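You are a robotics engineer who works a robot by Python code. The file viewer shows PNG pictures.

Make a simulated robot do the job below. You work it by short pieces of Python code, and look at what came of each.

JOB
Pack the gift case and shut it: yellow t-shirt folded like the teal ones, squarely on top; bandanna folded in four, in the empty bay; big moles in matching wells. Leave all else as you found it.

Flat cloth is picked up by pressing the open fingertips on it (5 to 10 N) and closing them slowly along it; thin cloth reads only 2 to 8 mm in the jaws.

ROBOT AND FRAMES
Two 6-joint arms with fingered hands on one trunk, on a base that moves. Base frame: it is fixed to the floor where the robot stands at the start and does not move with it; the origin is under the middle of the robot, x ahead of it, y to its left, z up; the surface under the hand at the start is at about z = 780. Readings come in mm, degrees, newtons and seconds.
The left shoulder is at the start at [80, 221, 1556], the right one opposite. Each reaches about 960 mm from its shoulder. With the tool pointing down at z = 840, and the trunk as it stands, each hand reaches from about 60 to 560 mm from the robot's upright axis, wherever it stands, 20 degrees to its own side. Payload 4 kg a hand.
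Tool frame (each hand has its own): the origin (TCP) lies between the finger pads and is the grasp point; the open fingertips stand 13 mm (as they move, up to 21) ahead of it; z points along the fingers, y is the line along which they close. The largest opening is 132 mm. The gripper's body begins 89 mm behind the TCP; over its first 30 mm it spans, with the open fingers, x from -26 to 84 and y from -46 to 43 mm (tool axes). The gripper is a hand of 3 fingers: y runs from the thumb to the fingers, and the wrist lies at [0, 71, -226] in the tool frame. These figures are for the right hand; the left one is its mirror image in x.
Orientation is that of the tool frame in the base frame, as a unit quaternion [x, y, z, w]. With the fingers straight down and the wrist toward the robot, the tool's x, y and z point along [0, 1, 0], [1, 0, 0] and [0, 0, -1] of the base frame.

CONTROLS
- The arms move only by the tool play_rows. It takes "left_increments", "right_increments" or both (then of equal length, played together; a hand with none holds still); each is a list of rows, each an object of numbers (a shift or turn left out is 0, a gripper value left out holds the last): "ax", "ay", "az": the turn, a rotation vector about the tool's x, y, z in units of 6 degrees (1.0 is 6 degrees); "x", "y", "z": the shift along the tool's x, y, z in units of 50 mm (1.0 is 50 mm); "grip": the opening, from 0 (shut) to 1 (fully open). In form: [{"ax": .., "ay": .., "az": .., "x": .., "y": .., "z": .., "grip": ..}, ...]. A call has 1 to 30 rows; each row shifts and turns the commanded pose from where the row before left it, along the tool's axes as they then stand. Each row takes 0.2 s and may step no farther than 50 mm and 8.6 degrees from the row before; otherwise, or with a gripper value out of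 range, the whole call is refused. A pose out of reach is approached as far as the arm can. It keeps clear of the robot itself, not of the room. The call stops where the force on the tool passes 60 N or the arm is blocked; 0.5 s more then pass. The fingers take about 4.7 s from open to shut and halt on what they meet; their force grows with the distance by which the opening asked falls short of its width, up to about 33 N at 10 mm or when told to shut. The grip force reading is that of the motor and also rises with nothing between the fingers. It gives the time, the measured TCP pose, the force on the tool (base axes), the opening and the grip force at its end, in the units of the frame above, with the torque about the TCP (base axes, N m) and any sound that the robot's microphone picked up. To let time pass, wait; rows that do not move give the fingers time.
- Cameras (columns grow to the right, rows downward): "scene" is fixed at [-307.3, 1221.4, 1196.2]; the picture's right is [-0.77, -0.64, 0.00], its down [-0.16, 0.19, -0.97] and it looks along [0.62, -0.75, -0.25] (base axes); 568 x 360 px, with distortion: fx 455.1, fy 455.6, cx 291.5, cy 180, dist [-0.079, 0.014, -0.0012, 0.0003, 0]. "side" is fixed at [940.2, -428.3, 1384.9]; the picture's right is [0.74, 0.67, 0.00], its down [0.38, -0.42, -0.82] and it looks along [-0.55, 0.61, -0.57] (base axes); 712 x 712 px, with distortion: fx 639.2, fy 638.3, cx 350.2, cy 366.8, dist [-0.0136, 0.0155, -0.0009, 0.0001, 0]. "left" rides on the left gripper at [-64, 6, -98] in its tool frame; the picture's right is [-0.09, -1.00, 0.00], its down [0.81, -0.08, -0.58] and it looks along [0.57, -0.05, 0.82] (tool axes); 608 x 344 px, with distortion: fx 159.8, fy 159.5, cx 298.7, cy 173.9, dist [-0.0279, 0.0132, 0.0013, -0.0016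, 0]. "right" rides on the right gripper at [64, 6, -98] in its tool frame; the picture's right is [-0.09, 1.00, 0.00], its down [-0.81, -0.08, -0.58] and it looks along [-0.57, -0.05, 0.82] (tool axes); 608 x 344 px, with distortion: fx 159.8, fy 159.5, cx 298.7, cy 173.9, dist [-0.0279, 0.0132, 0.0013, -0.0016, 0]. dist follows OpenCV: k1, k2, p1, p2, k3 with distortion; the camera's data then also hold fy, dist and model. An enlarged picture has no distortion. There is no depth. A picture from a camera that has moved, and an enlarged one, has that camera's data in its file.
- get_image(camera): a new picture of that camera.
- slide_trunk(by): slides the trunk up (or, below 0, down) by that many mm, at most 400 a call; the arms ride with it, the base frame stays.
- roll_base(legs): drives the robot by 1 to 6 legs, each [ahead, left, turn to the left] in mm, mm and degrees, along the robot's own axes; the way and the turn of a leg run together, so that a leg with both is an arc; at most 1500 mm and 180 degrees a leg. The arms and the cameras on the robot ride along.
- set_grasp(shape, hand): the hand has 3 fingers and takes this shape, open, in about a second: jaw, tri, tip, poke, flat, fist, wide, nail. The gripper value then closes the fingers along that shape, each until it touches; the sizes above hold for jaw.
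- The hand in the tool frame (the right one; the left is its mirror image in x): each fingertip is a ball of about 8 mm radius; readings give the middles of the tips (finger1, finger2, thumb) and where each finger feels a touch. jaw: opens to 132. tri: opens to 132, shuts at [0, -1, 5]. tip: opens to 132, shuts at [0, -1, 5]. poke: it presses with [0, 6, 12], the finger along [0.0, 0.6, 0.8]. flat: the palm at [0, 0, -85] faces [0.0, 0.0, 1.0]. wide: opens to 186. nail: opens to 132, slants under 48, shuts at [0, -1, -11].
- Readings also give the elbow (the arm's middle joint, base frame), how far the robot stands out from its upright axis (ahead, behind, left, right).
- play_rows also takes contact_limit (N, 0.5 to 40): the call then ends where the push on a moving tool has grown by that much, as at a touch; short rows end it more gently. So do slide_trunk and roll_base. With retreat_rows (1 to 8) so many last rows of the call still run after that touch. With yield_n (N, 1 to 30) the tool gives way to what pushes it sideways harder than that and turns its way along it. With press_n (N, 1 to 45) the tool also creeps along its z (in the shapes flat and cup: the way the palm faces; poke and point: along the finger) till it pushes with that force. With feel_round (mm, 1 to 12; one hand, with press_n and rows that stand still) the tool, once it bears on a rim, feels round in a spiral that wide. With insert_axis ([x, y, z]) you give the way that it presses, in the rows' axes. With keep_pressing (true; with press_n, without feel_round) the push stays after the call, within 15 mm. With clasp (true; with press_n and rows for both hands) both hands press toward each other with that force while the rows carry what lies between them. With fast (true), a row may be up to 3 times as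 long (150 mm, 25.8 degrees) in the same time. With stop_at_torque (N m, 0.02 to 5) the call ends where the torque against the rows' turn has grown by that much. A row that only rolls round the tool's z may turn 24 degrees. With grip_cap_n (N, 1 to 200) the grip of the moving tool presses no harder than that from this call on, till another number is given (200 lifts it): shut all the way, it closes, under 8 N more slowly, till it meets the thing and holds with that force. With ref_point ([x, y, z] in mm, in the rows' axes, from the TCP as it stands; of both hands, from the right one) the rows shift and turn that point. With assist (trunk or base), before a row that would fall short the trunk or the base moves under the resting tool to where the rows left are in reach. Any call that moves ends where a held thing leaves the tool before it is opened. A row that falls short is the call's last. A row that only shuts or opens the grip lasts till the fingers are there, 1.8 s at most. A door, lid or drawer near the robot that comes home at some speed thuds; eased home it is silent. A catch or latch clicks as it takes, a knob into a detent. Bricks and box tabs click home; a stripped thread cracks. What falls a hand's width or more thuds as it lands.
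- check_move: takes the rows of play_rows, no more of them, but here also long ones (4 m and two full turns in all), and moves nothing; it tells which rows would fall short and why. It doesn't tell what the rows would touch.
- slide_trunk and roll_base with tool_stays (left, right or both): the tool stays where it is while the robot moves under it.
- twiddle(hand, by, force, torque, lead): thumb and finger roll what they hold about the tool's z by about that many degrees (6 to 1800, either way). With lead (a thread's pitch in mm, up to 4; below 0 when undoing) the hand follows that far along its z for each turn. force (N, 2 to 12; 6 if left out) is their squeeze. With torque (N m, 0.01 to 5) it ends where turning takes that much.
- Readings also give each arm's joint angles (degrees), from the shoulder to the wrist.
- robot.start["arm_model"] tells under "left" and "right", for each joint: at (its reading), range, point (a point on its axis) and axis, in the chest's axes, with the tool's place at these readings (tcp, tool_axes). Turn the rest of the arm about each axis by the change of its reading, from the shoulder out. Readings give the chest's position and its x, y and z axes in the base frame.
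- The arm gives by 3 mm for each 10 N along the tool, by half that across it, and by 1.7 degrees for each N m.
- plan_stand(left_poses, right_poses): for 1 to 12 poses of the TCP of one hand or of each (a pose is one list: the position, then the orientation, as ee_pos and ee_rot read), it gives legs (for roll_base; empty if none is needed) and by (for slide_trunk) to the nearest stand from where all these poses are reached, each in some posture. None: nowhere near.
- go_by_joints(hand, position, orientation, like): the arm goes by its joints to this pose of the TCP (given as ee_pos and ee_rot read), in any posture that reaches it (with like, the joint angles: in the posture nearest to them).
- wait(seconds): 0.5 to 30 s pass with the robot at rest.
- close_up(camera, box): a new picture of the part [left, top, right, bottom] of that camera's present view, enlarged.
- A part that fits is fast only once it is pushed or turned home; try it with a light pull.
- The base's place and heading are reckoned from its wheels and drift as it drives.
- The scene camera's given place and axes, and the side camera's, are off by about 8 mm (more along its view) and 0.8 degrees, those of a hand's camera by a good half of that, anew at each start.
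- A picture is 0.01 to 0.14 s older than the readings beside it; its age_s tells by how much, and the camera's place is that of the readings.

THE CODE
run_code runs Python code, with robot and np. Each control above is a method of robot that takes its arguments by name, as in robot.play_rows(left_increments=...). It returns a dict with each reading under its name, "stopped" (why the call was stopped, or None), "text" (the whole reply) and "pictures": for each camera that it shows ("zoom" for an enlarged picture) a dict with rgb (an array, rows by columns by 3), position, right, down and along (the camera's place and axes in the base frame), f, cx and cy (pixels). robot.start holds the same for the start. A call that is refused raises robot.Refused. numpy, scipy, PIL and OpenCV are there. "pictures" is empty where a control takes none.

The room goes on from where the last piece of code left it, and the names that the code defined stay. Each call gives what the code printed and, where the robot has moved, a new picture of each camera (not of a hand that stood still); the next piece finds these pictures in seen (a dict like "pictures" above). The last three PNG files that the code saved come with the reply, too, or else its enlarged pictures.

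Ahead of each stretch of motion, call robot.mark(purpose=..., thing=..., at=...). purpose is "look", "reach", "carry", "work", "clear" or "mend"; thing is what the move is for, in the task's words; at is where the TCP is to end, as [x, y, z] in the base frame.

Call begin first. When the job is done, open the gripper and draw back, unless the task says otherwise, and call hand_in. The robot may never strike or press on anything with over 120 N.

Request:
begin()

```text
The code runs in /workdir/runs/start0.
t: 0.0
left_ee_pos: [406.7, 554.1, 902.8]
left_ee_rot: [0.707, 0.707, -0.001, 0.0]
left_force: [0.0, 0.0, 0.0]
left_moment: [0.0, 0.0, 0.0]
left_opening: 131.9
left_grip_force: 0.0
left_shape: jaw
left_fingertips: [[-12.5, 74.6, 5.5], [12.6, 73.8, 4.8], [-0.2, -75.2, 4.2]]
left_joint angles: [40.1, 23.7, 0.0, 56.2, -26.1, -110.4, -42.5]
left_elbow: [222.0, 340.0, 1228.0]
right_ee_pos: [566.9, 22.8, 971.1]
right_ee_rot: [0.707, 0.708, -0.001, -0.001]
right_force: [0.0, 0.0, 0.0]
right_moment: [0.0, 0.0, 0.0]
right_opening: 131.9
right_grip_force: 0.0
right_shape: jaw
right_fingertips: [[11.6, 73.3, 5.4], [-11.6, 74.1, 5.4], [0.2, -74.2, 4.4]]
right_joint angles: [-23.6, 41.3, 0.0, 37.9, 16.6, -115.7, 25.7]
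right_elbow: [333.0, -110.0, 1300.0]
trunk travel left (down, up): [-809.0, 31.0]
robot x, y, heading: [0.2, 0.2, 0.2]
stands out: [700.0, 290.0, 610.0, 310.0]
chest position: [4.5, 2.4, 1556.2]
chest axes: [[1.0, 0.0, -0.0029], [0.0, 1.0, -0.0015], [0.0029, 0.0015, 1.0]]
at 0 s; pictures: scene, right, left, side
```

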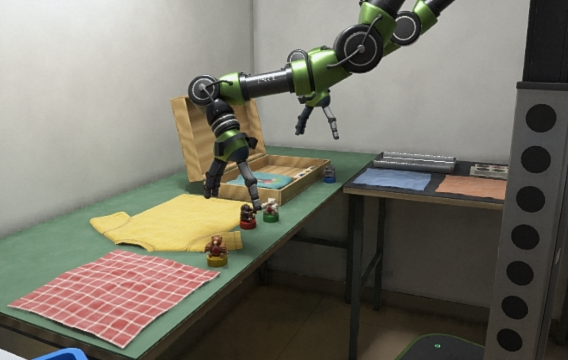

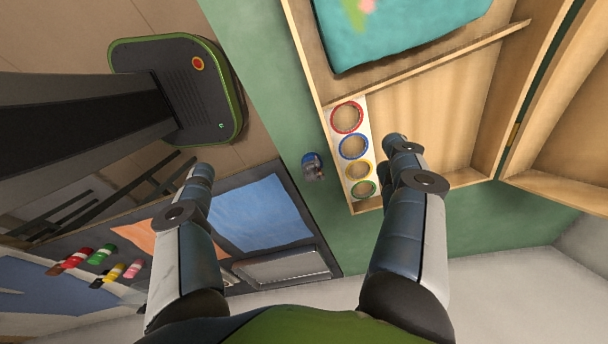

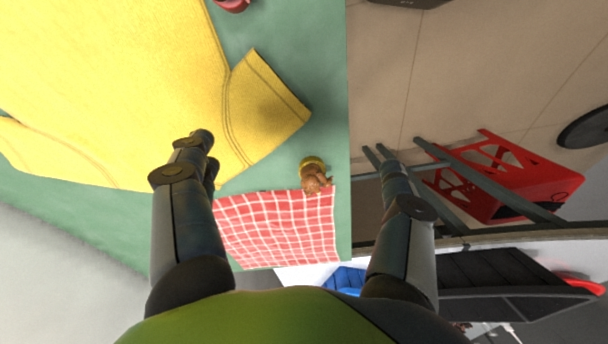

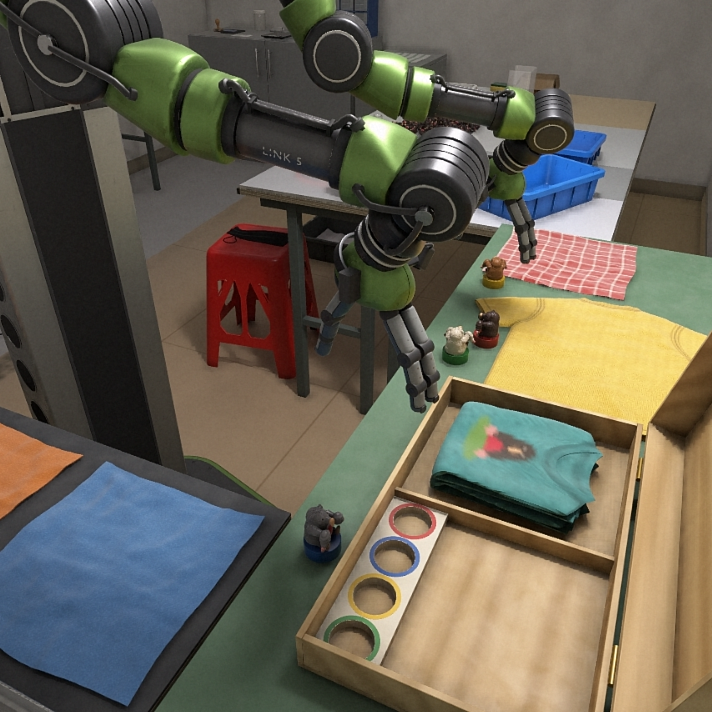

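```python
import numpy as np, cv2, json
from PIL import Image
print(robot.start.keys())
for k,v in robot.start['pictures'].items():
    print(k,{kk:(vv if kk!='rgb' else vv.shape) for kk,vv in v.items()})
print(robot.start['arm_model'])
def zoom(cam,box,name):
    r=robot.close_up(camera=cam,box=box)
    p=r['pictures']['zoom']
    Image.fromarray(p['rgb']).save(name)
    print(name,p['rgb'].shape,{kk:vv for kk,vv in p.items() if kk!='rgb'})
    return p
z1=zoom('side',[400,360,660,620],'z1.png')
z2=zoom('side',[420,200,712,492],'z2.png')
z3=zoom('side',[270,470,512,712],'z3.png')
```

```text
dict_keys(['stopped', 'text', 't', 'left_ee_pos', 'left_ee_rot', 'left_force', 'left_moment', 'left_opening', 'left_grip_force', 'left_shape', 'left_fingertips', 'left_joint angles', 'left_elbow', 'right_ee_pos', 'right_ee_rot', 'right_force', 'right_moment', 'right_opening', 'right_grip_force', 'right_shape', 'right_fingertips', 'right_joint angles', 'right_elbow', 'trunk travel left (down, up)', 'robot x, y, heading', 'stands out', 'chest position', 'chest axes', 'pictures', 'arm_model'])
scene {'position': array([-307.3, 1221.4, 1196.2]), 'right': array([-0.771 , -0.6368,  0.    ]), 'down': array([-0.1563,  0.1892, -0.9694]), 'along': array([ 0.6174, -0.7474, -0.2454]), 'f': 455.1, 'cx': 291.5, 'cy': 180.0, 'fy': 455.6, 'dist': array([-0.079 ,  0.014 , -0.0012,  0.0003,  0.    ]), 'model': 'radial', 'age_s': 0.028, 'rgb': (360, 568, 3)}
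right {'position': array([ 573. ,   86.2, 1067.8]), 'right': array([ 0.9957, -0.0924, -0.0022]), 'down': array([-0.0742, -0.8137,  0.5764]), 'along': array([-0.0551, -0.5738, -0.8172]), 'f': 159.8, 'cx': 298.7, 'cy': 173.9, 'fy': 159.5, 'dist': array([-0.0279,  0.0132,  0.0013, -0.0016,  0.    ]), 'model': 'radial', 'age_s': 0.038, 'rgb': (344, 608, 3)}
left {'position': array([ 412.9,  490.2, 1001.5]), 'right': array([-0.9958, -0.0914,  0.0023]), 'down': array([-0.0737,  0.816 ,  0.5735]), 'along': array([-0.0543,  0.5709, -0.8192]), 'f': 159.8, 'cx': 298.7, 'cy': 173.9, 'fy': 159.5, 'dist': array([-0.0279,  0.0132,  0.0013, -0.0016,  0.    ]), 'model': 'radial', 'age_s': 0.019, 'rgb': (344, 608, 3)}
side {'position': array([ 940.2, -428.3, 1384.9]), 'right': array([0.744 , 0.6682, 0.    ]), 'down': array([ 0.3781, -0.4211, -0.8244]), 'along': array([-0.5509,  0.6134, -0.5659]), 'f': 639.2, 'cx': 350.2, 'cy': 366.8, 'fy': 638.3, 'dist': array([-0.0136,  0.0155, -0.0009,  0.0001,  0.    ]), 'model': 'radial', 'age_s': 0.048, 'rgb': (712, 712, 3)}
{'left': {'at': [40.08, 23.7, 0.0, 56.17, -26.15, -110.37, -42.52], 'range': [[-107.0, 107.0], [-66.0, 124.0], [0.0, 0.0], [2.0, 147.0], [-164.0, 164.0], [-115.0, 115.0], [-172.0, 172.0]], 'point': [[75.2, 218.3, 104.3], [75.5, 218.4, 0.7], [110.4, 247.7, -102.2], [218.4, 338.3, -326.8], [295.9, 403.5, -383.1], [471.2, 550.9, -423.3], [426.4, 551.0, -477.2]], 'axis': [[-0.0029, -0.0015, 1.0], [0.6438, -0.7652, 0.0007], [0.0, 0.0, 0.0], [0.6438, -0.7652, 0.0007], [-0.7537, -0.634, 0.1729], [0.5198, -0.7361, -0.4334], [0.6393, -0.0013, 0.7689]], 'slides': [False, False, False, False, False, False, False], 'tcp': [401.5, 551.3, -649.3], 'tool_axes': [[-0.0001, 1.0, 0.0018], [1.0, 0.0001, 0.0045], [0.0045, 0.0018, -1.0]]}, 'right':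 {'at': [-23.58, 41.32, 0.0, 37.91, 16.56, -115.75, 25.75], 'range': [[-107.0, 107.0], [-66.0, 124.0], [0.0, 0.0], [2.0, 147.0], [-164.0, 164.0], [-115.0, 115.0], [-172.0, 172.0]], 'point': [[75.2, -223.4, 103.6], [75.5, -223.2, 0.0], [143.9, -193.4, -84.2], [329.3, -112.4, -255.6], [421.5, -72.1, -313.0], [631.1, 19.3, -355.8], [586.3, 19.4, -409.6]], 'axis': [[0.0029, 0.0015, -1.0], [0.4, -0.9165, -0.0003], [0.0, 0.0, 0.0], [0.4, -0.9165, -0.0003], [0.9009, 0.3932, -0.1837], [0.3354, -0.8994, -0.2804], [-0.6395, 0.0012, -0.7688]], 'slides': [False, False, False, False, False, False, False], 'tcp': [561.3, 19.8, -581.7], 'tool_axes': [[-0.0015, 1.0, 0.0029], [1.0, 0.0015, 0.0043], [0.0043, 0.0029, -1.0]]}}
z1.png (712, 712, 3) {'position': array([ 940.2, -428.3, 1384.9]), 'right': array([0.744 , 0.6682, 0.    ]), 'down': array([ 0.3781, -0.4211, -0.8244]), 'along': array([-0.5509,  0.6134, -0.5659]), 'f': 1740.6, 'cx': -135.1, 'cy': 18.3, 'age_s': 0.048}
z2.png (712, 712, 3) {'position': array([ 940.2, -428.3, 1384.9]), 'right': array([0.744 , 0.6682, 0.    ]), 'down': array([ 0.3781, -0.4211, -0.8244]), 'along': array([-0.5509,  0.6134, -0.5659]), 'f': 1552.0, 'cx': -169.4, 'cy': 405.9, 'age_s': 0.048}
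z3.png (712, 712, 3) {'position': array([ 940.2, -428.3, 1384.9]), 'right': array([0.744 , 0.6682, 0.    ]), 'down': array([ 0.3781, -0.4211, -0.8244]), 'along': array([-0.5509,  0.6134, -0.5659]), 'f': 1867.1, 'cx': 236.4, 'cy': -302.3, 'age_s': 0.048}
at 0 s; pictures: z1.png, z2.png, z3.png
```

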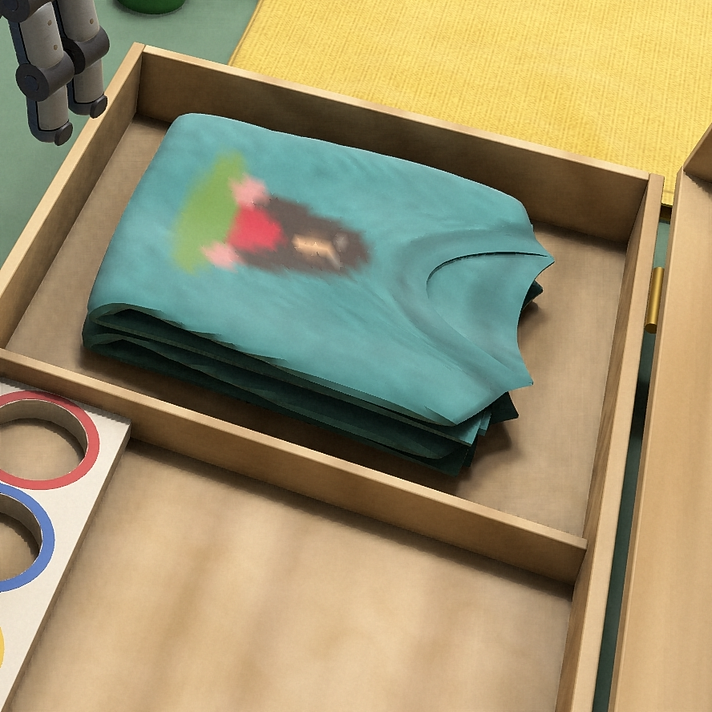

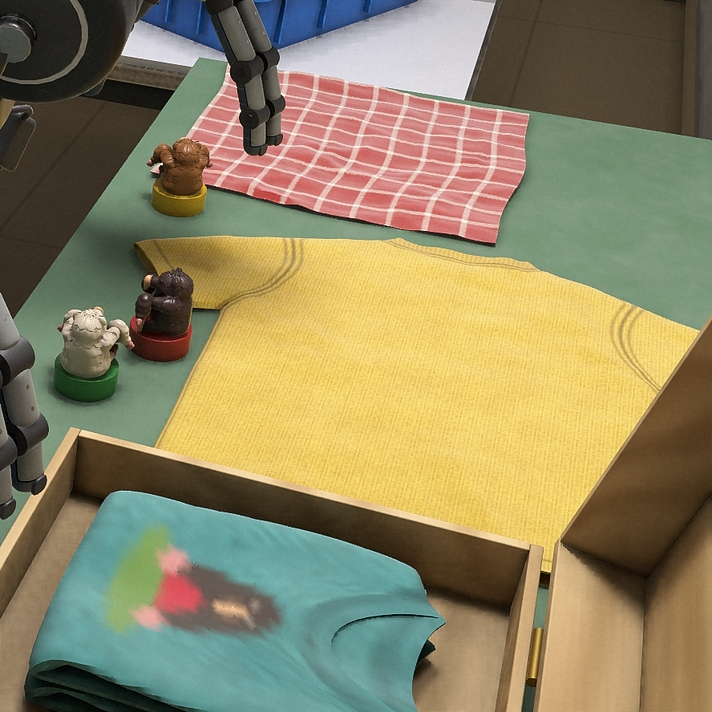

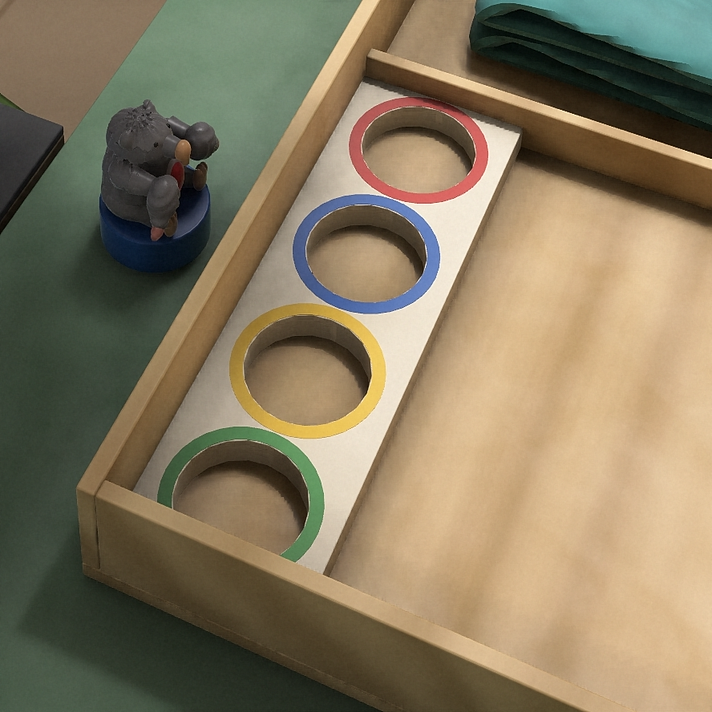

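```python
s1=zoom('scene',[0,170,300,360],'s1.png')
s2=zoom('scene',[160,85,360,212],'s2.png')
s3=zoom('scene',[330,120,530,247],'s3.png')
```

```text
s1.png (357, 568, 3) {'position': array([-307.3, 1221.4, 1196.2]), 'right': array([-0.771 , -0.6368,  0.    ]), 'down': array([-0.1563,  0.1892, -0.9694]), 'along': array([ 0.6174, -0.7474, -0.2454]), 'f': 818.8, 'cx': 550.8, 'cy': 17.9, 'age_s': 0.028}
s2.png (357, 568, 3) {'position': array([-307.3, 1221.4, 1196.2]), 'right': array([-0.771 , -0.6368,  0.    ]), 'down': array([-0.1563,  0.1892, -0.9694]), 'along': array([ 0.6174, -0.7474, -0.2454]), 'f': 1270.3, 'cx': 373.2, 'cy': 267.2, 'age_s': 0.028}
s3.png (357, 568, 3) {'position': array([-307.3, 1221.4, 1196.2]), 'right': array([-0.771 , -0.6368,  0.    ]), 'down': array([-0.1563,  0.1892, -0.9694]), 'along': array([ 0.6174, -0.7474, -0.2454]), 'f': 1253.3, 'cx': -105.3, 'cy': 168.1, 'age_s': 0.028}
at 0 s; pictures: s1.png, s2.png, s3.png
```

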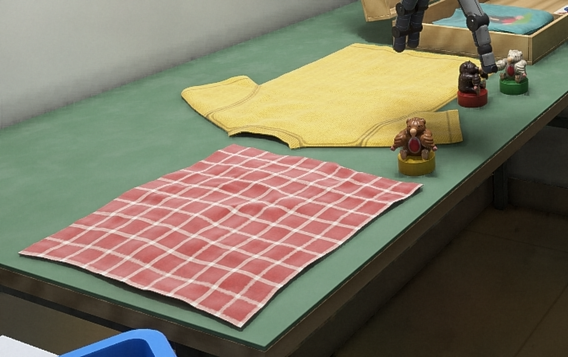

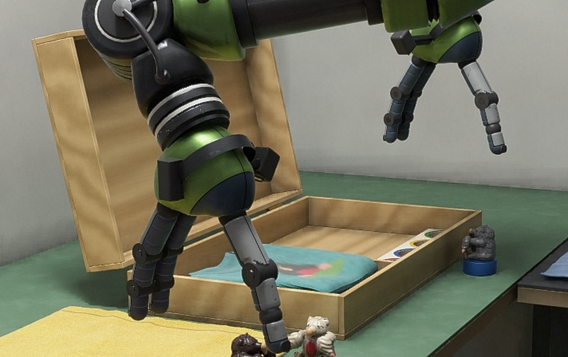

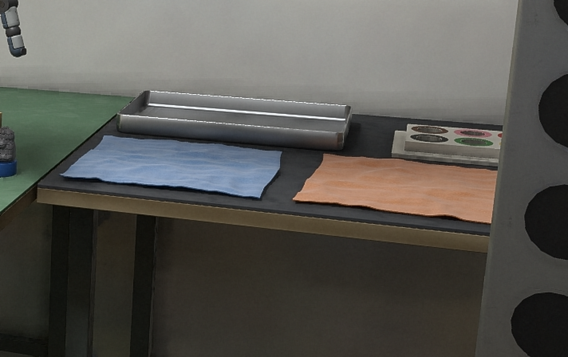

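```python
r1=zoom('right',[250,0,608,230],'r1.png')
l1=zoom('left',[0,0,400,280],'l1.png')
r2=zoom('right',[20,140,350,330],'r2.png')
```

```text
r1.png (346, 608, 3) {'position': array([ 573. ,   86.2, 1067.8]), 'right': array([ 0.9957, -0.0924, -0.0022]), 'down': array([-0.0742, -0.8137,  0.5764]), 'along': array([-0.0551, -0.5738, -0.8172]), 'f': 235.8, 'cx': 123.7, 'cy': 261.5, 'age_s': 0.038}
l1.png (346, 608, 3) {'position': array([ 412.9,  490.2, 1001.5]), 'right': array([-0.9958, -0.0914,  0.0023]), 'down': array([-0.0737,  0.816 ,  0.5735]), 'along': array([-0.0543,  0.5709, -0.8192]), 'f': 193.8, 'cx': 413.3, 'cy': 214.9, 'age_s': 0.019}
r2.png (346, 608, 3) {'position': array([ 573. ,   86.2, 1067.8]), 'right': array([ 0.9957, -0.0924, -0.0022]), 'down': array([-0.0742, -0.8137,  0.5764]), 'along': array([-0.0551, -0.5738, -0.8172]), 'f': 286.7, 'cx': 498.2, 'cy': 61.6, 'age_s': 0.038}
at 0 s; pictures: r1.png, l1.png, r2.png
```

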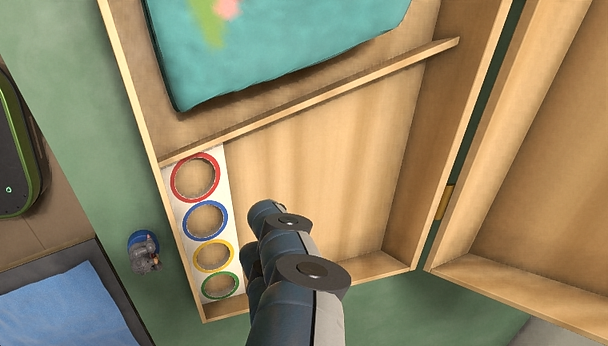

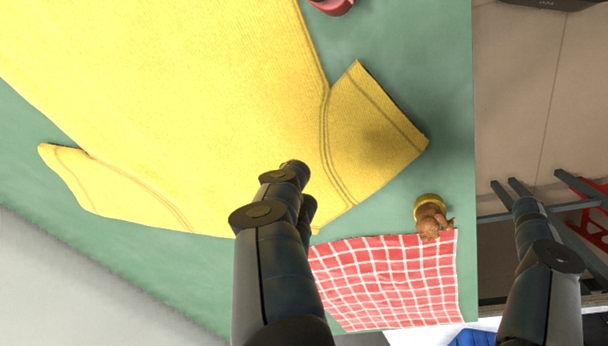

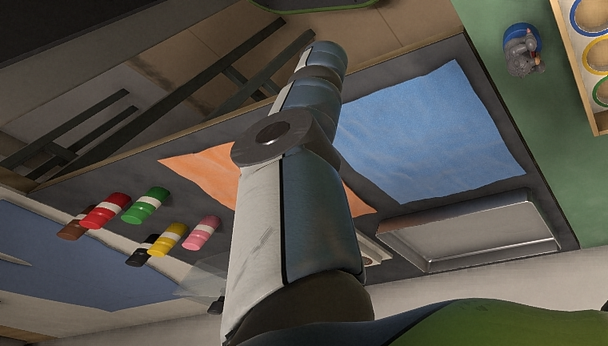

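```python
def ray(p,u,v):
    fx=p['f']; fy=p.get('fy',fx)
    K=np.array([[fx,0,p['cx']],[0,fy,p['cy']],[0,0,1.]])
    d=p.get('dist',None)
    if d is not None:
        xy=cv2.undistortPointsIter(np.array([[[u,v]]],float),K,np.array(d,float),None,None,(3,50,1e-9))[0,0]
    else: xy=np.array([(u-p['cx'])/fx,(v-p['cy'])/fy])
    r=np.array(p['right'])*xy[0]+np.array(p['down'])*xy[1]+np.array(p['along'])
    return r/np.linalg.norm(r)
def bp(p,u,v,z=780):
    r=ray(p,u,v); o=np.array(p['position'],float)
    return o+r*(z-o[2])/r[2]
def proj(p,P):
    P=np.atleast_2d(np.array(P,float))-np.array(p['position'])
    x=P@np.array(p['right']);y=P@np.array(p['down']);z=P@np.array(p['along'])
    x=x/z;y=y/z
    d=p.get('dist',None)
    if d is not None:
        r2=x*x+y*y; k=1+d[0]*r2+d[1]*r2**2+d[4]*r2**3
        x,y=x*k+2*d[2]*x*y+d[3]*(r2+2*x*x), y*k+d[2]*(r2+2*y*y)+2*d[3]*x*y
    uv=np.stack([x*p['f']+p['cx'],y*p.get('fy',p['f'])+p['cy']],1)
    uv[z<=0]=-1e4
    return uv
def tri(obs):
    A=np.zeros((3,3));b=np.zeros(3)
    for p,u,v in obs:
        r=ray(p,u,v);M=np.eye(3)-np.outer(r,r);A+=M;b+=M@np.array(p['position'])
    X=np.linalg.solve(A,b)
    return X,[np.round(proj(p,X)[0]-[u,v],1) for p,u,v in obs]
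def ortho(p,xr,yr,z=780,s=1.0,name=None,grid=50):
    # picture: up=+x, left=+y
    xs=np.arange(xr[1],xr[0],-1/s); ys=np.arange(yr[1],yr[0],-1/s)
    X,Y=np.meshgrid(xs,ys,indexing='ij')
    uv=proj(p,np.stack([X.ravel(),Y.ravel(),np.full(X.size,z)],1)).astype(np.float32)
    im=cv2.remap(np.ascontiguousarray(p['rgb']),uv[:,0].reshape(X.shape),uv[:,1].reshape(X.shape),cv2.INTER_CUBIC)
    if grid:
        ov=im.copy()
        for x in range(int(np.ceil(xr[0]/grid))*grid,int(xr[1]),grid):
            r=int(round((xr[1]-x)*s)); cv2.line(ov,(0,r),(im.shape[1],r),(255,255,255),1)
        for y in range(int(np.ceil(yr[0]/grid))*grid,int(yr[1]),grid):
            c=int(round((yr[1]-y)*s)); cv2.line(ov,(c,0),(c,im.shape[0]),(255,255,255),1)
        im=cv2.addWeighted(ov,0.3,im,0.7,0)
        for x in range(int(np.ceil(xr[0]/grid))*grid,int(xr[1]),grid):
            r=int(round((xr[1]-x)*s)); cv2.putText(im,str(x),(2,r-2),0,0.38,(255,0,255),1)
        for y in range(int(np.ceil(yr[0]/grid))*grid,int(yr[1]),grid):
            c=int(round((yr[1]-y)*s)); cv2.putText(im,str(y),(c+2,12),0,0.38,(255,0,255),1)
    if name: Image.fromarray(im).save(name)
    return im
P0=robot.start['pictures']
ortho(P0['side'],(150,1050),(-350,1150),s=0.9,name='o1.png')
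ortho(P0['scene'],(150,1050),(-350,1150),s=0.9,name='o2.png')
a=ortho(P0['left'],(150,1050),(250,1150),s=0.9);b=ortho(P0['right'],(150,1050),(-350,250),s=0.9)
Image.fromarray(np.hstack([a,b])).save('o3.png')
```

```text
at 0 s; pictures: o1.png, o2.png, o3.png
```

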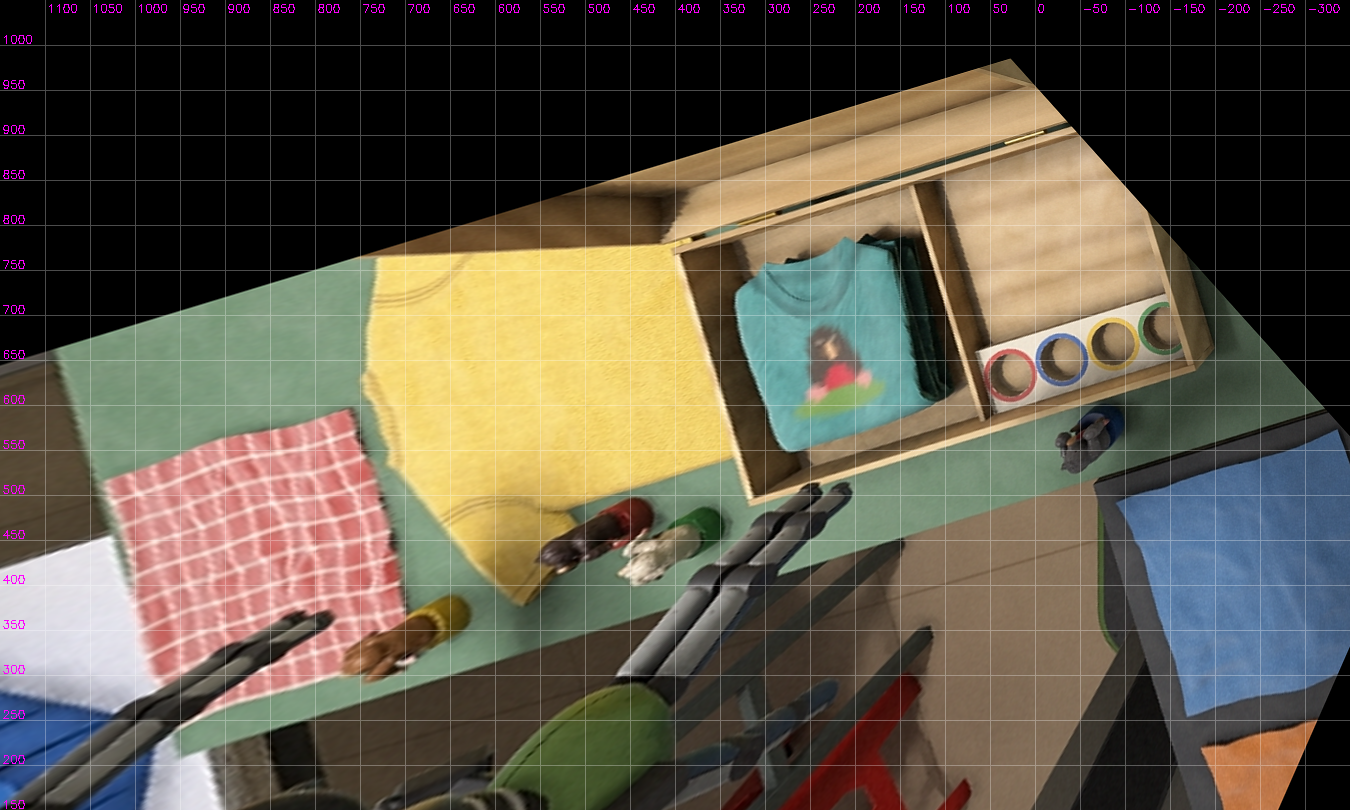

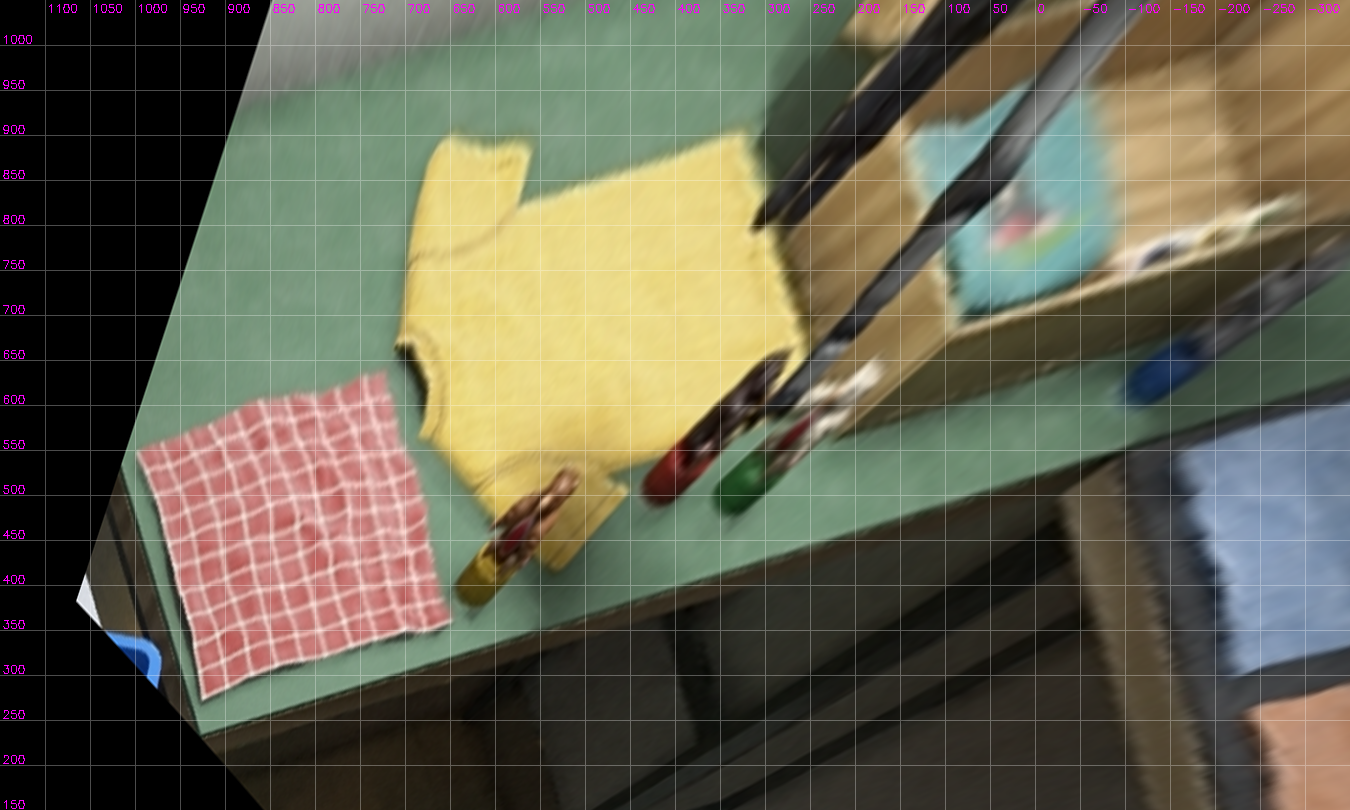

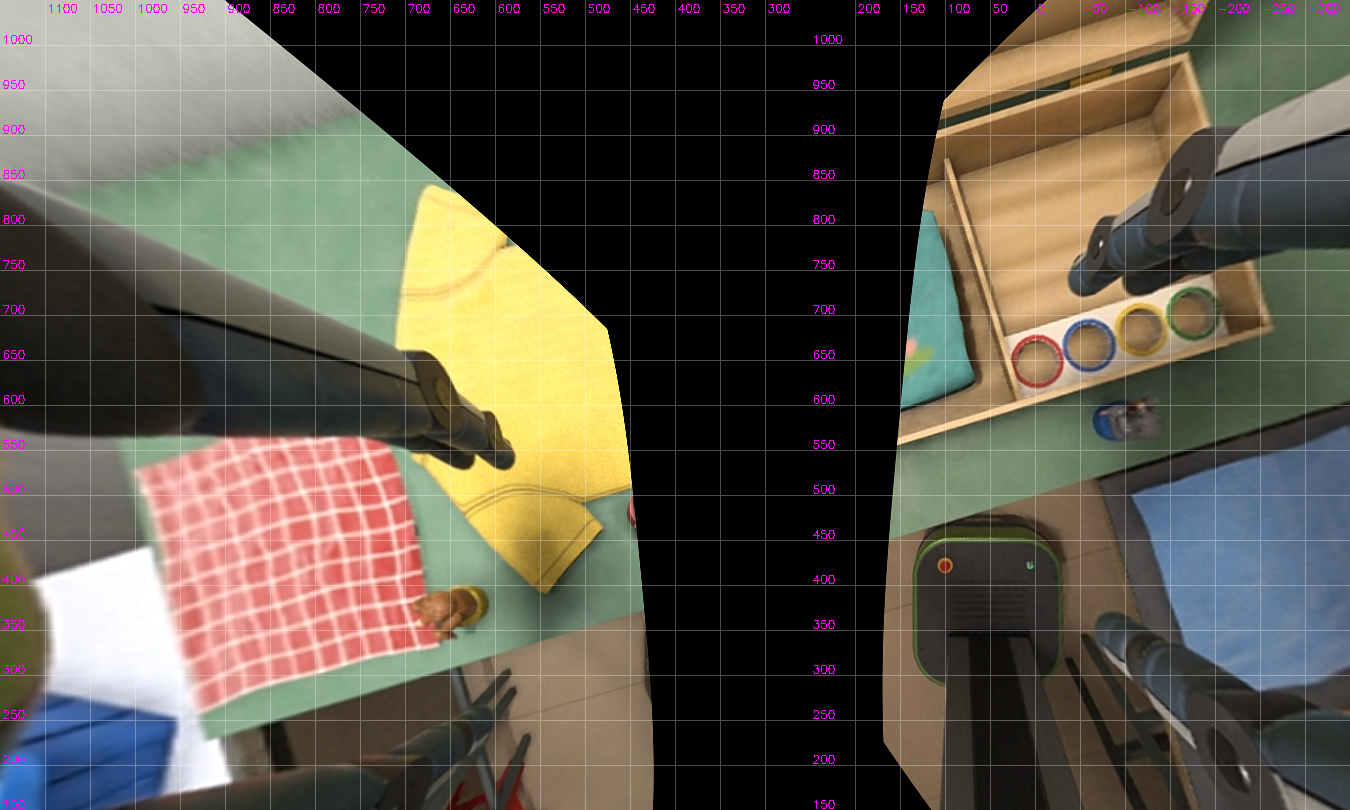

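```python
t1=zoom('side',[420,430,540,550],'t1.png')
t2=zoom('side',[510,420,630,540],'t2.png')
t3=zoom('side',[420,245,545,370],'t3.png')
```

```text
t1.png (712, 712, 3) {'position': array([ 940.2, -428.3, 1384.9]), 'right': array([0.744 , 0.6682, 0.    ]), 'down': array([ 0.3781, -0.4211, -0.8244]), 'along': array([-0.5509,  0.6134, -0.5659]), 'f': 3771.6, 'cx': -411.3, 'cy': -373.8, 'age_s': 0.048}
t2.png (712, 712, 3) {'position': array([ 940.2, -428.3, 1384.9]), 'right': array([0.744 , 0.6682, 0.    ]), 'down': array([ 0.3781, -0.4211, -0.8244]), 'along': array([-0.5509,  0.6134, -0.5659]), 'f': 3771.6, 'cx': -943.8, 'cy': -315.2, 'age_s': 0.048}
t3.png (712, 712, 3) {'position': array([ 940.2, -428.3, 1384.9]), 'right': array([0.744 , 0.6682, 0.    ]), 'down': array([ 0.3781, -0.4211, -0.8244]), 'along': array([-0.5509,  0.6134, -0.5659]), 'f': 3633.2, 'cx': -396.7, 'cy': 693.4, 'age_s': 0.048}
at 0 s; pictures: t1.png, t2.png, t3.png
```

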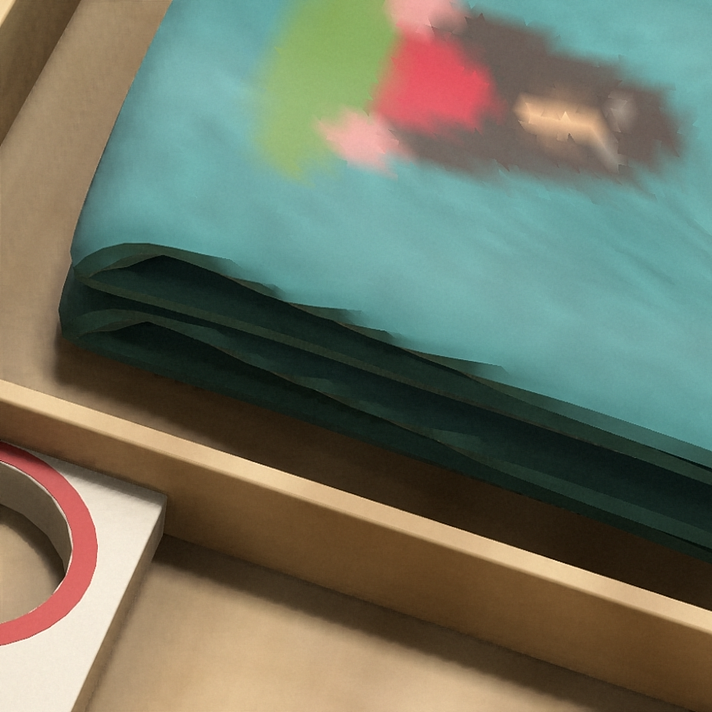

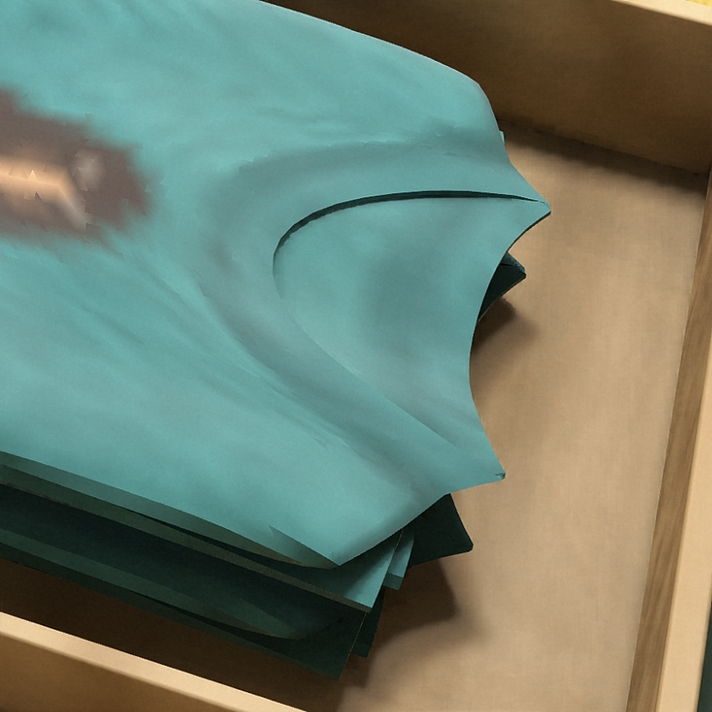

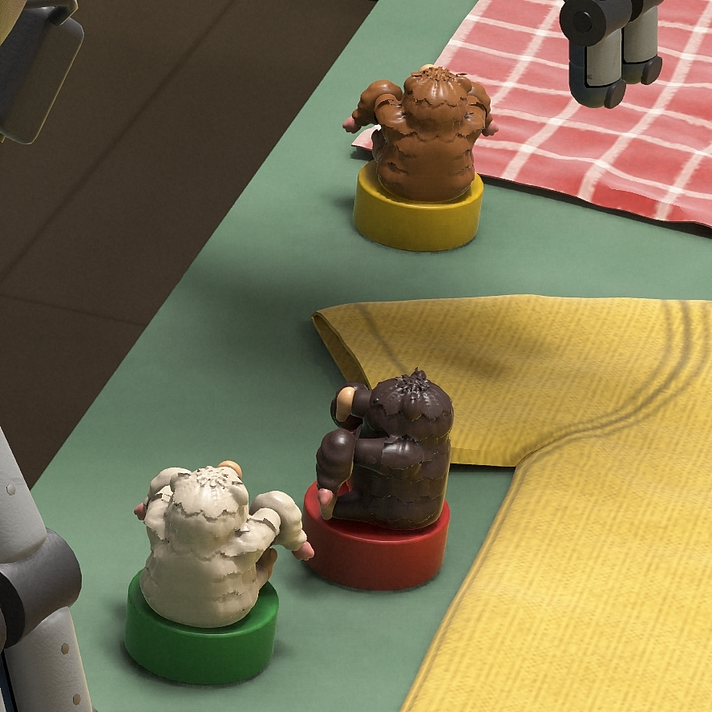

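```python
t4=zoom('scene',[195,190,305,270],'t4.png')
t5=zoom('scene',[215,140,345,215],'t5.png')
t6=zoom('scene',[80,180,230,270],'t6.png')
```

```text
t4.png (357, 568, 3) {'position': array([-307.3, 1221.4, 1196.2]), 'right': array([-0.771 , -0.6368,  0.    ]), 'down': array([-0.1563,  0.1892, -0.9694]), 'along': array([ 0.6174, -0.7474, -0.2454]), 'f': 2017.1, 'cx': 469.3, 'cy': -44.2, 'age_s': 0.028}
t5.png (357, 568, 3) {'position': array([-307.3, 1221.4, 1196.2]), 'right': array([-0.771 , -0.6368,  0.    ]), 'down': array([-0.1563,  0.1892, -0.9694]), 'along': array([ 0.6174, -0.7474, -0.2454]), 'f': 1983.9, 'cx': 334.5, 'cy': 189.4, 'age_s': 0.028}
t6.png (357, 568, 3) {'position': array([-307.3, 1221.4, 1196.2]), 'right': array([-0.771 , -0.6368,  0.    ]), 'down': array([-0.1563,  0.1892, -0.9694]), 'along': array([ 0.6174, -0.7474, -0.2454]), 'f': 1673.8, 'cx': 794.5, 'cy': 9.5, 'age_s': 0.028}
at 0 s; pictures: t4.png, t5.png, t6.png
```

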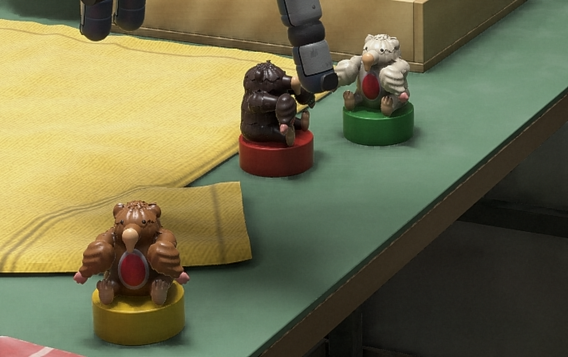

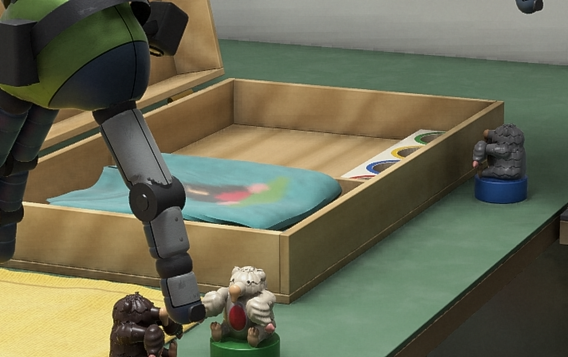

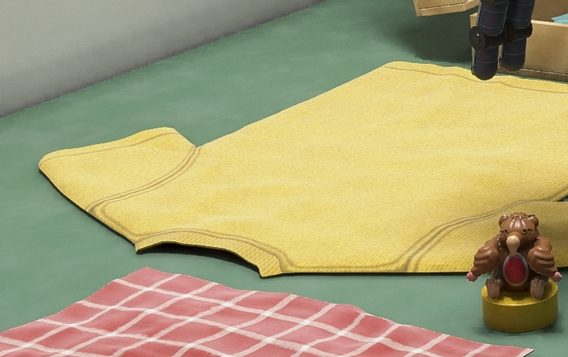

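```python
from scipy.spatial.transform import Rotation as Rot
from scipy.optimize import least_squares
S=robot.start
def tips(r,h):
    R=Rot.from_quat(r[h+'_ee_rot']).as_matrix()
    return np.array(r[h+'_ee_pos'])+np.array(r[h+'_fingertips'])@R.T
print(tips(S,'left'),tips(S,'right'))
for nm,p in [('z1',z1),('z2',z2),('t3',t3),('t4',t4),('t5',t5),('s2',s2),('l1',l1),('r1',r1),('r2',r2)]:
    print(nm,np.round(proj(p,tips(S,'left'))).tolist(),np.round(proj(p,tips(S,'right'))).tolist())
def crop(p,c,w=60,k=6):
    im=p['rgb']; M=np.array([[k,0,-(c[0]-w/2)*k],[0,k,-(c[1]-w/2)*k]],float)
    o=cv2.warpAffine(np.ascontiguousarray(im),M,(int(w*k),int(w*k)),flags=cv2.INTER_CUBIC)
    cv2.drawMarker(o,(int(w*k/2),int(w*k/2)),(255,0,255),cv2.MARKER_CROSS,14,1)
    return o
def sheet(items,name,n=6,w=50,k=4):
    ims=[]
    for lab,p,c in items:
        o=crop(p,c,w,k); cv2.putText(o,lab,(3,14),0,0.5,(255,0,255),1); ims.append(o)
    while len(ims)%n: ims.append(np.zeros_like(ims[0]))
    Image.fromarray(np.vstack([np.hstack(ims[i:i+n]) for i in range(0,len(ims),n)])).save(name)
Z=dict(z1=z1,z2=z2,z3=z3,t1=t1,t2=t2,t3=t3,s1=s1,s2=s2,t4=t4,t5=t5,t6=t6,l1=l1,r1=r1,r2=r2)
F={'NL':[('z1',133,43),('t5',289,234)],
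'NR':[('z3',77,487),('t5',503,101),('r1',203,322)],
'FR':[('t5',233,78),('r1',417,270)],
'Tc':[('z2',198,57),('s1',265,348),('l1',477,320)],
'bNR':[('t3',351,145),('s1',422,184),('l1',458,229)],
'bFR':[('z2',496,243),('s1',234,144)],
'bFL':[('z2',529,113),('s1',19,252),('l1',346,331)],
'bNL':[('s1',241,327),('l1',460,323)],
'slO':[('t3',313,315),('t4',252,259),('l1',429,141)],
'slI':[('t4',241,182),('l1',358,59)],
'pit':[('t3',518,465),('l1',330,90)],
'wr':[('z3',418,150),('r1',196,177)],'wb':[('z3',366,253),('r1',205,220)],'wy':[('z3',307,370),('r1',214,256)],'wg':[('z3',241,503),('r1',220,285)],
'div':[('z1',586,543),('r1',459,39)],
}
sheet([(k+' '+n,Z[n],(u,v)) for k,o in F.items() for n,u,v in o],'sh.png',n=7,w=44,k=4)
```

```text
[[481.29215854 541.59215854 897.21217516]
 [480.49312433 566.69312433 897.87780322]
 [331.49413483 553.89413483 898.7066561 ]] [[640.16797321  34.50358161 965.49283679]
 [641.00076065  11.30473552 965.49052896]
 [492.68764977  22.89511495 966.90977011]]
z1 [[340.0, -260.0], [358.0, -274.0], [157.0, -330.0]] [[83.0, 113.0], [49.0, 141.0], [-207.0, -15.0]]
z2 [[254.0, 157.0], [270.0, 145.0], [91.0, 95.0]] [[25.0, 491.0], [-5.0, 516.0], [-234.0, 376.0]]
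t3 [[595.0, 112.0], [633.0, 83.0], [213.0, -34.0]] [[59.0, 891.0], [-12.0, 950.0], [-547.0, 624.0]]
t4 [[139.0, 27.0], [103.0, 37.0], [329.0, 86.0]] [[503.0, -241.0], [521.0, -244.0], [674.0, -225.0]]
t5 [[9.0, 260.0], [-26.0, 269.0], [196.0, 317.0]] [[367.0, -4.0], [385.0, -8.0], [535.0, 12.0]]
s2 [[165.0, 312.0], [143.0, 318.0], [285.0, 349.0]] [[394.0, 143.0], [406.0, 141.0], [502.0, 153.0]]
l1 [[286.0, 175.0], [298.0, 212.0], [530.0, 213.0]] [[-10000.0, -10000.0], [-10000.0, -10000.0], [-10000.0, -10000.0]]
r1 [[-10000.0, -10000.0], [-10000.0, -10000.0], [-10000.0, -10000.0]] [[278.0, 214.0], [267.0, 256.0], [-18.0, 260.0]]
r2 [[-10000.0, -10000.0], [-10000.0, -10000.0], [-10000.0, -10000.0]] [[686.0, 4.0], [673.0, 54.0], [326.0, 60.0]]
at 0 s; pictures: sh.png
```

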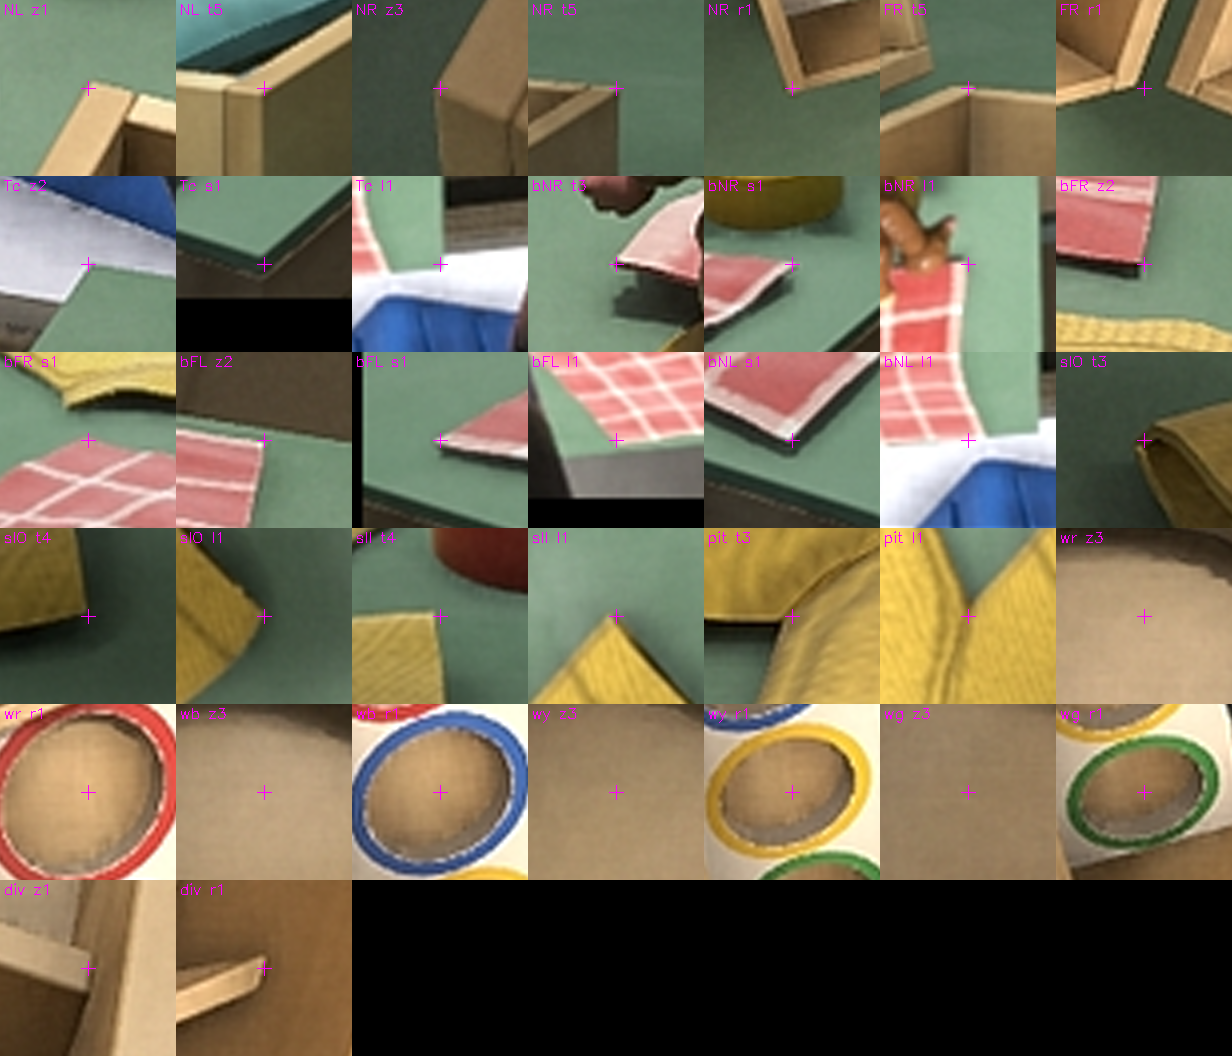

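```python
fa=zoom('side',[370,340,460,430],'fa.png')
fb=zoom('scene',[190,150,290,215],'fb.png')
fc=zoom('scene',[270,85,370,150],'fc.png')
for nm,p in [('fa',fa),('fb',fb),('fc',fc)]:
    im=p['rgb'].copy()
    for h in ['left','right']:
        for T in tips(S,h):
            uv=proj(p,T)[0]; r=8*p['f']/np.linalg.norm(T-p['position'])
            cv2.circle(im,(int(uv[0]),int(uv[1])),int(r),(255,0,255),1)
            print(nm,h,np.round(uv))
    Image.fromarray(im).save(nm+'.png')
```

```text
fa.png (712, 712, 3) {'position': array([ 940.2, -428.3, 1384.9]), 'right': array([0.744 , 0.6682, 0.    ]), 'down': array([ 0.3781, -0.4211, -0.8244]), 'along': array([-0.5509,  0.6134, -0.5659]), 'f': 5047.4, 'cx': -156.1, 'cy': 211.7, 'age_s': 0.048}
fb.png (357, 568, 3) {'position': array([-307.3, 1221.4, 1196.2]), 'right': array([-0.771 , -0.6368,  0.    ]), 'down': array([-0.1563,  0.1892, -0.9694]), 'along': array([ 0.6174, -0.7474, -0.2454]), 'f': 2496.6, 'cx': 567.7, 'cy': 164.6, 'age_s': 0.028}
fc.png (357, 568, 3) {'position': array([-307.3, 1221.4, 1196.2]), 'right': array([-0.771 , -0.6368,  0.    ]), 'down': array([-0.1563,  0.1892, -0.9694]), 'along': array([ 0.6174, -0.7474, -0.2454]), 'f': 2486.7, 'cx': 127.2, 'cy': 520.8, 'age_s': 0.028}
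fa left [1221. -596.]
fa left [1274. -636.]
fa left [ 690. -799.]
fa right [476. 487.]
fa right [378. 569.]
fa right [-365.  115.]
fb left [159. 253.]
fb left [114. 265.]
fb left [393. 325.]
fb right [609. -79.]
fb right [631. -83.]
fb right [821. -59.]
fc left [-280.  609.]
fc left [-324.  621.]
fc left [-46. 681.]
fc right [168. 278.]
fc right [191. 274.]
fc right [379. 298.]
at 0 s; pictures: fa.png, fb.png, fc.png
```

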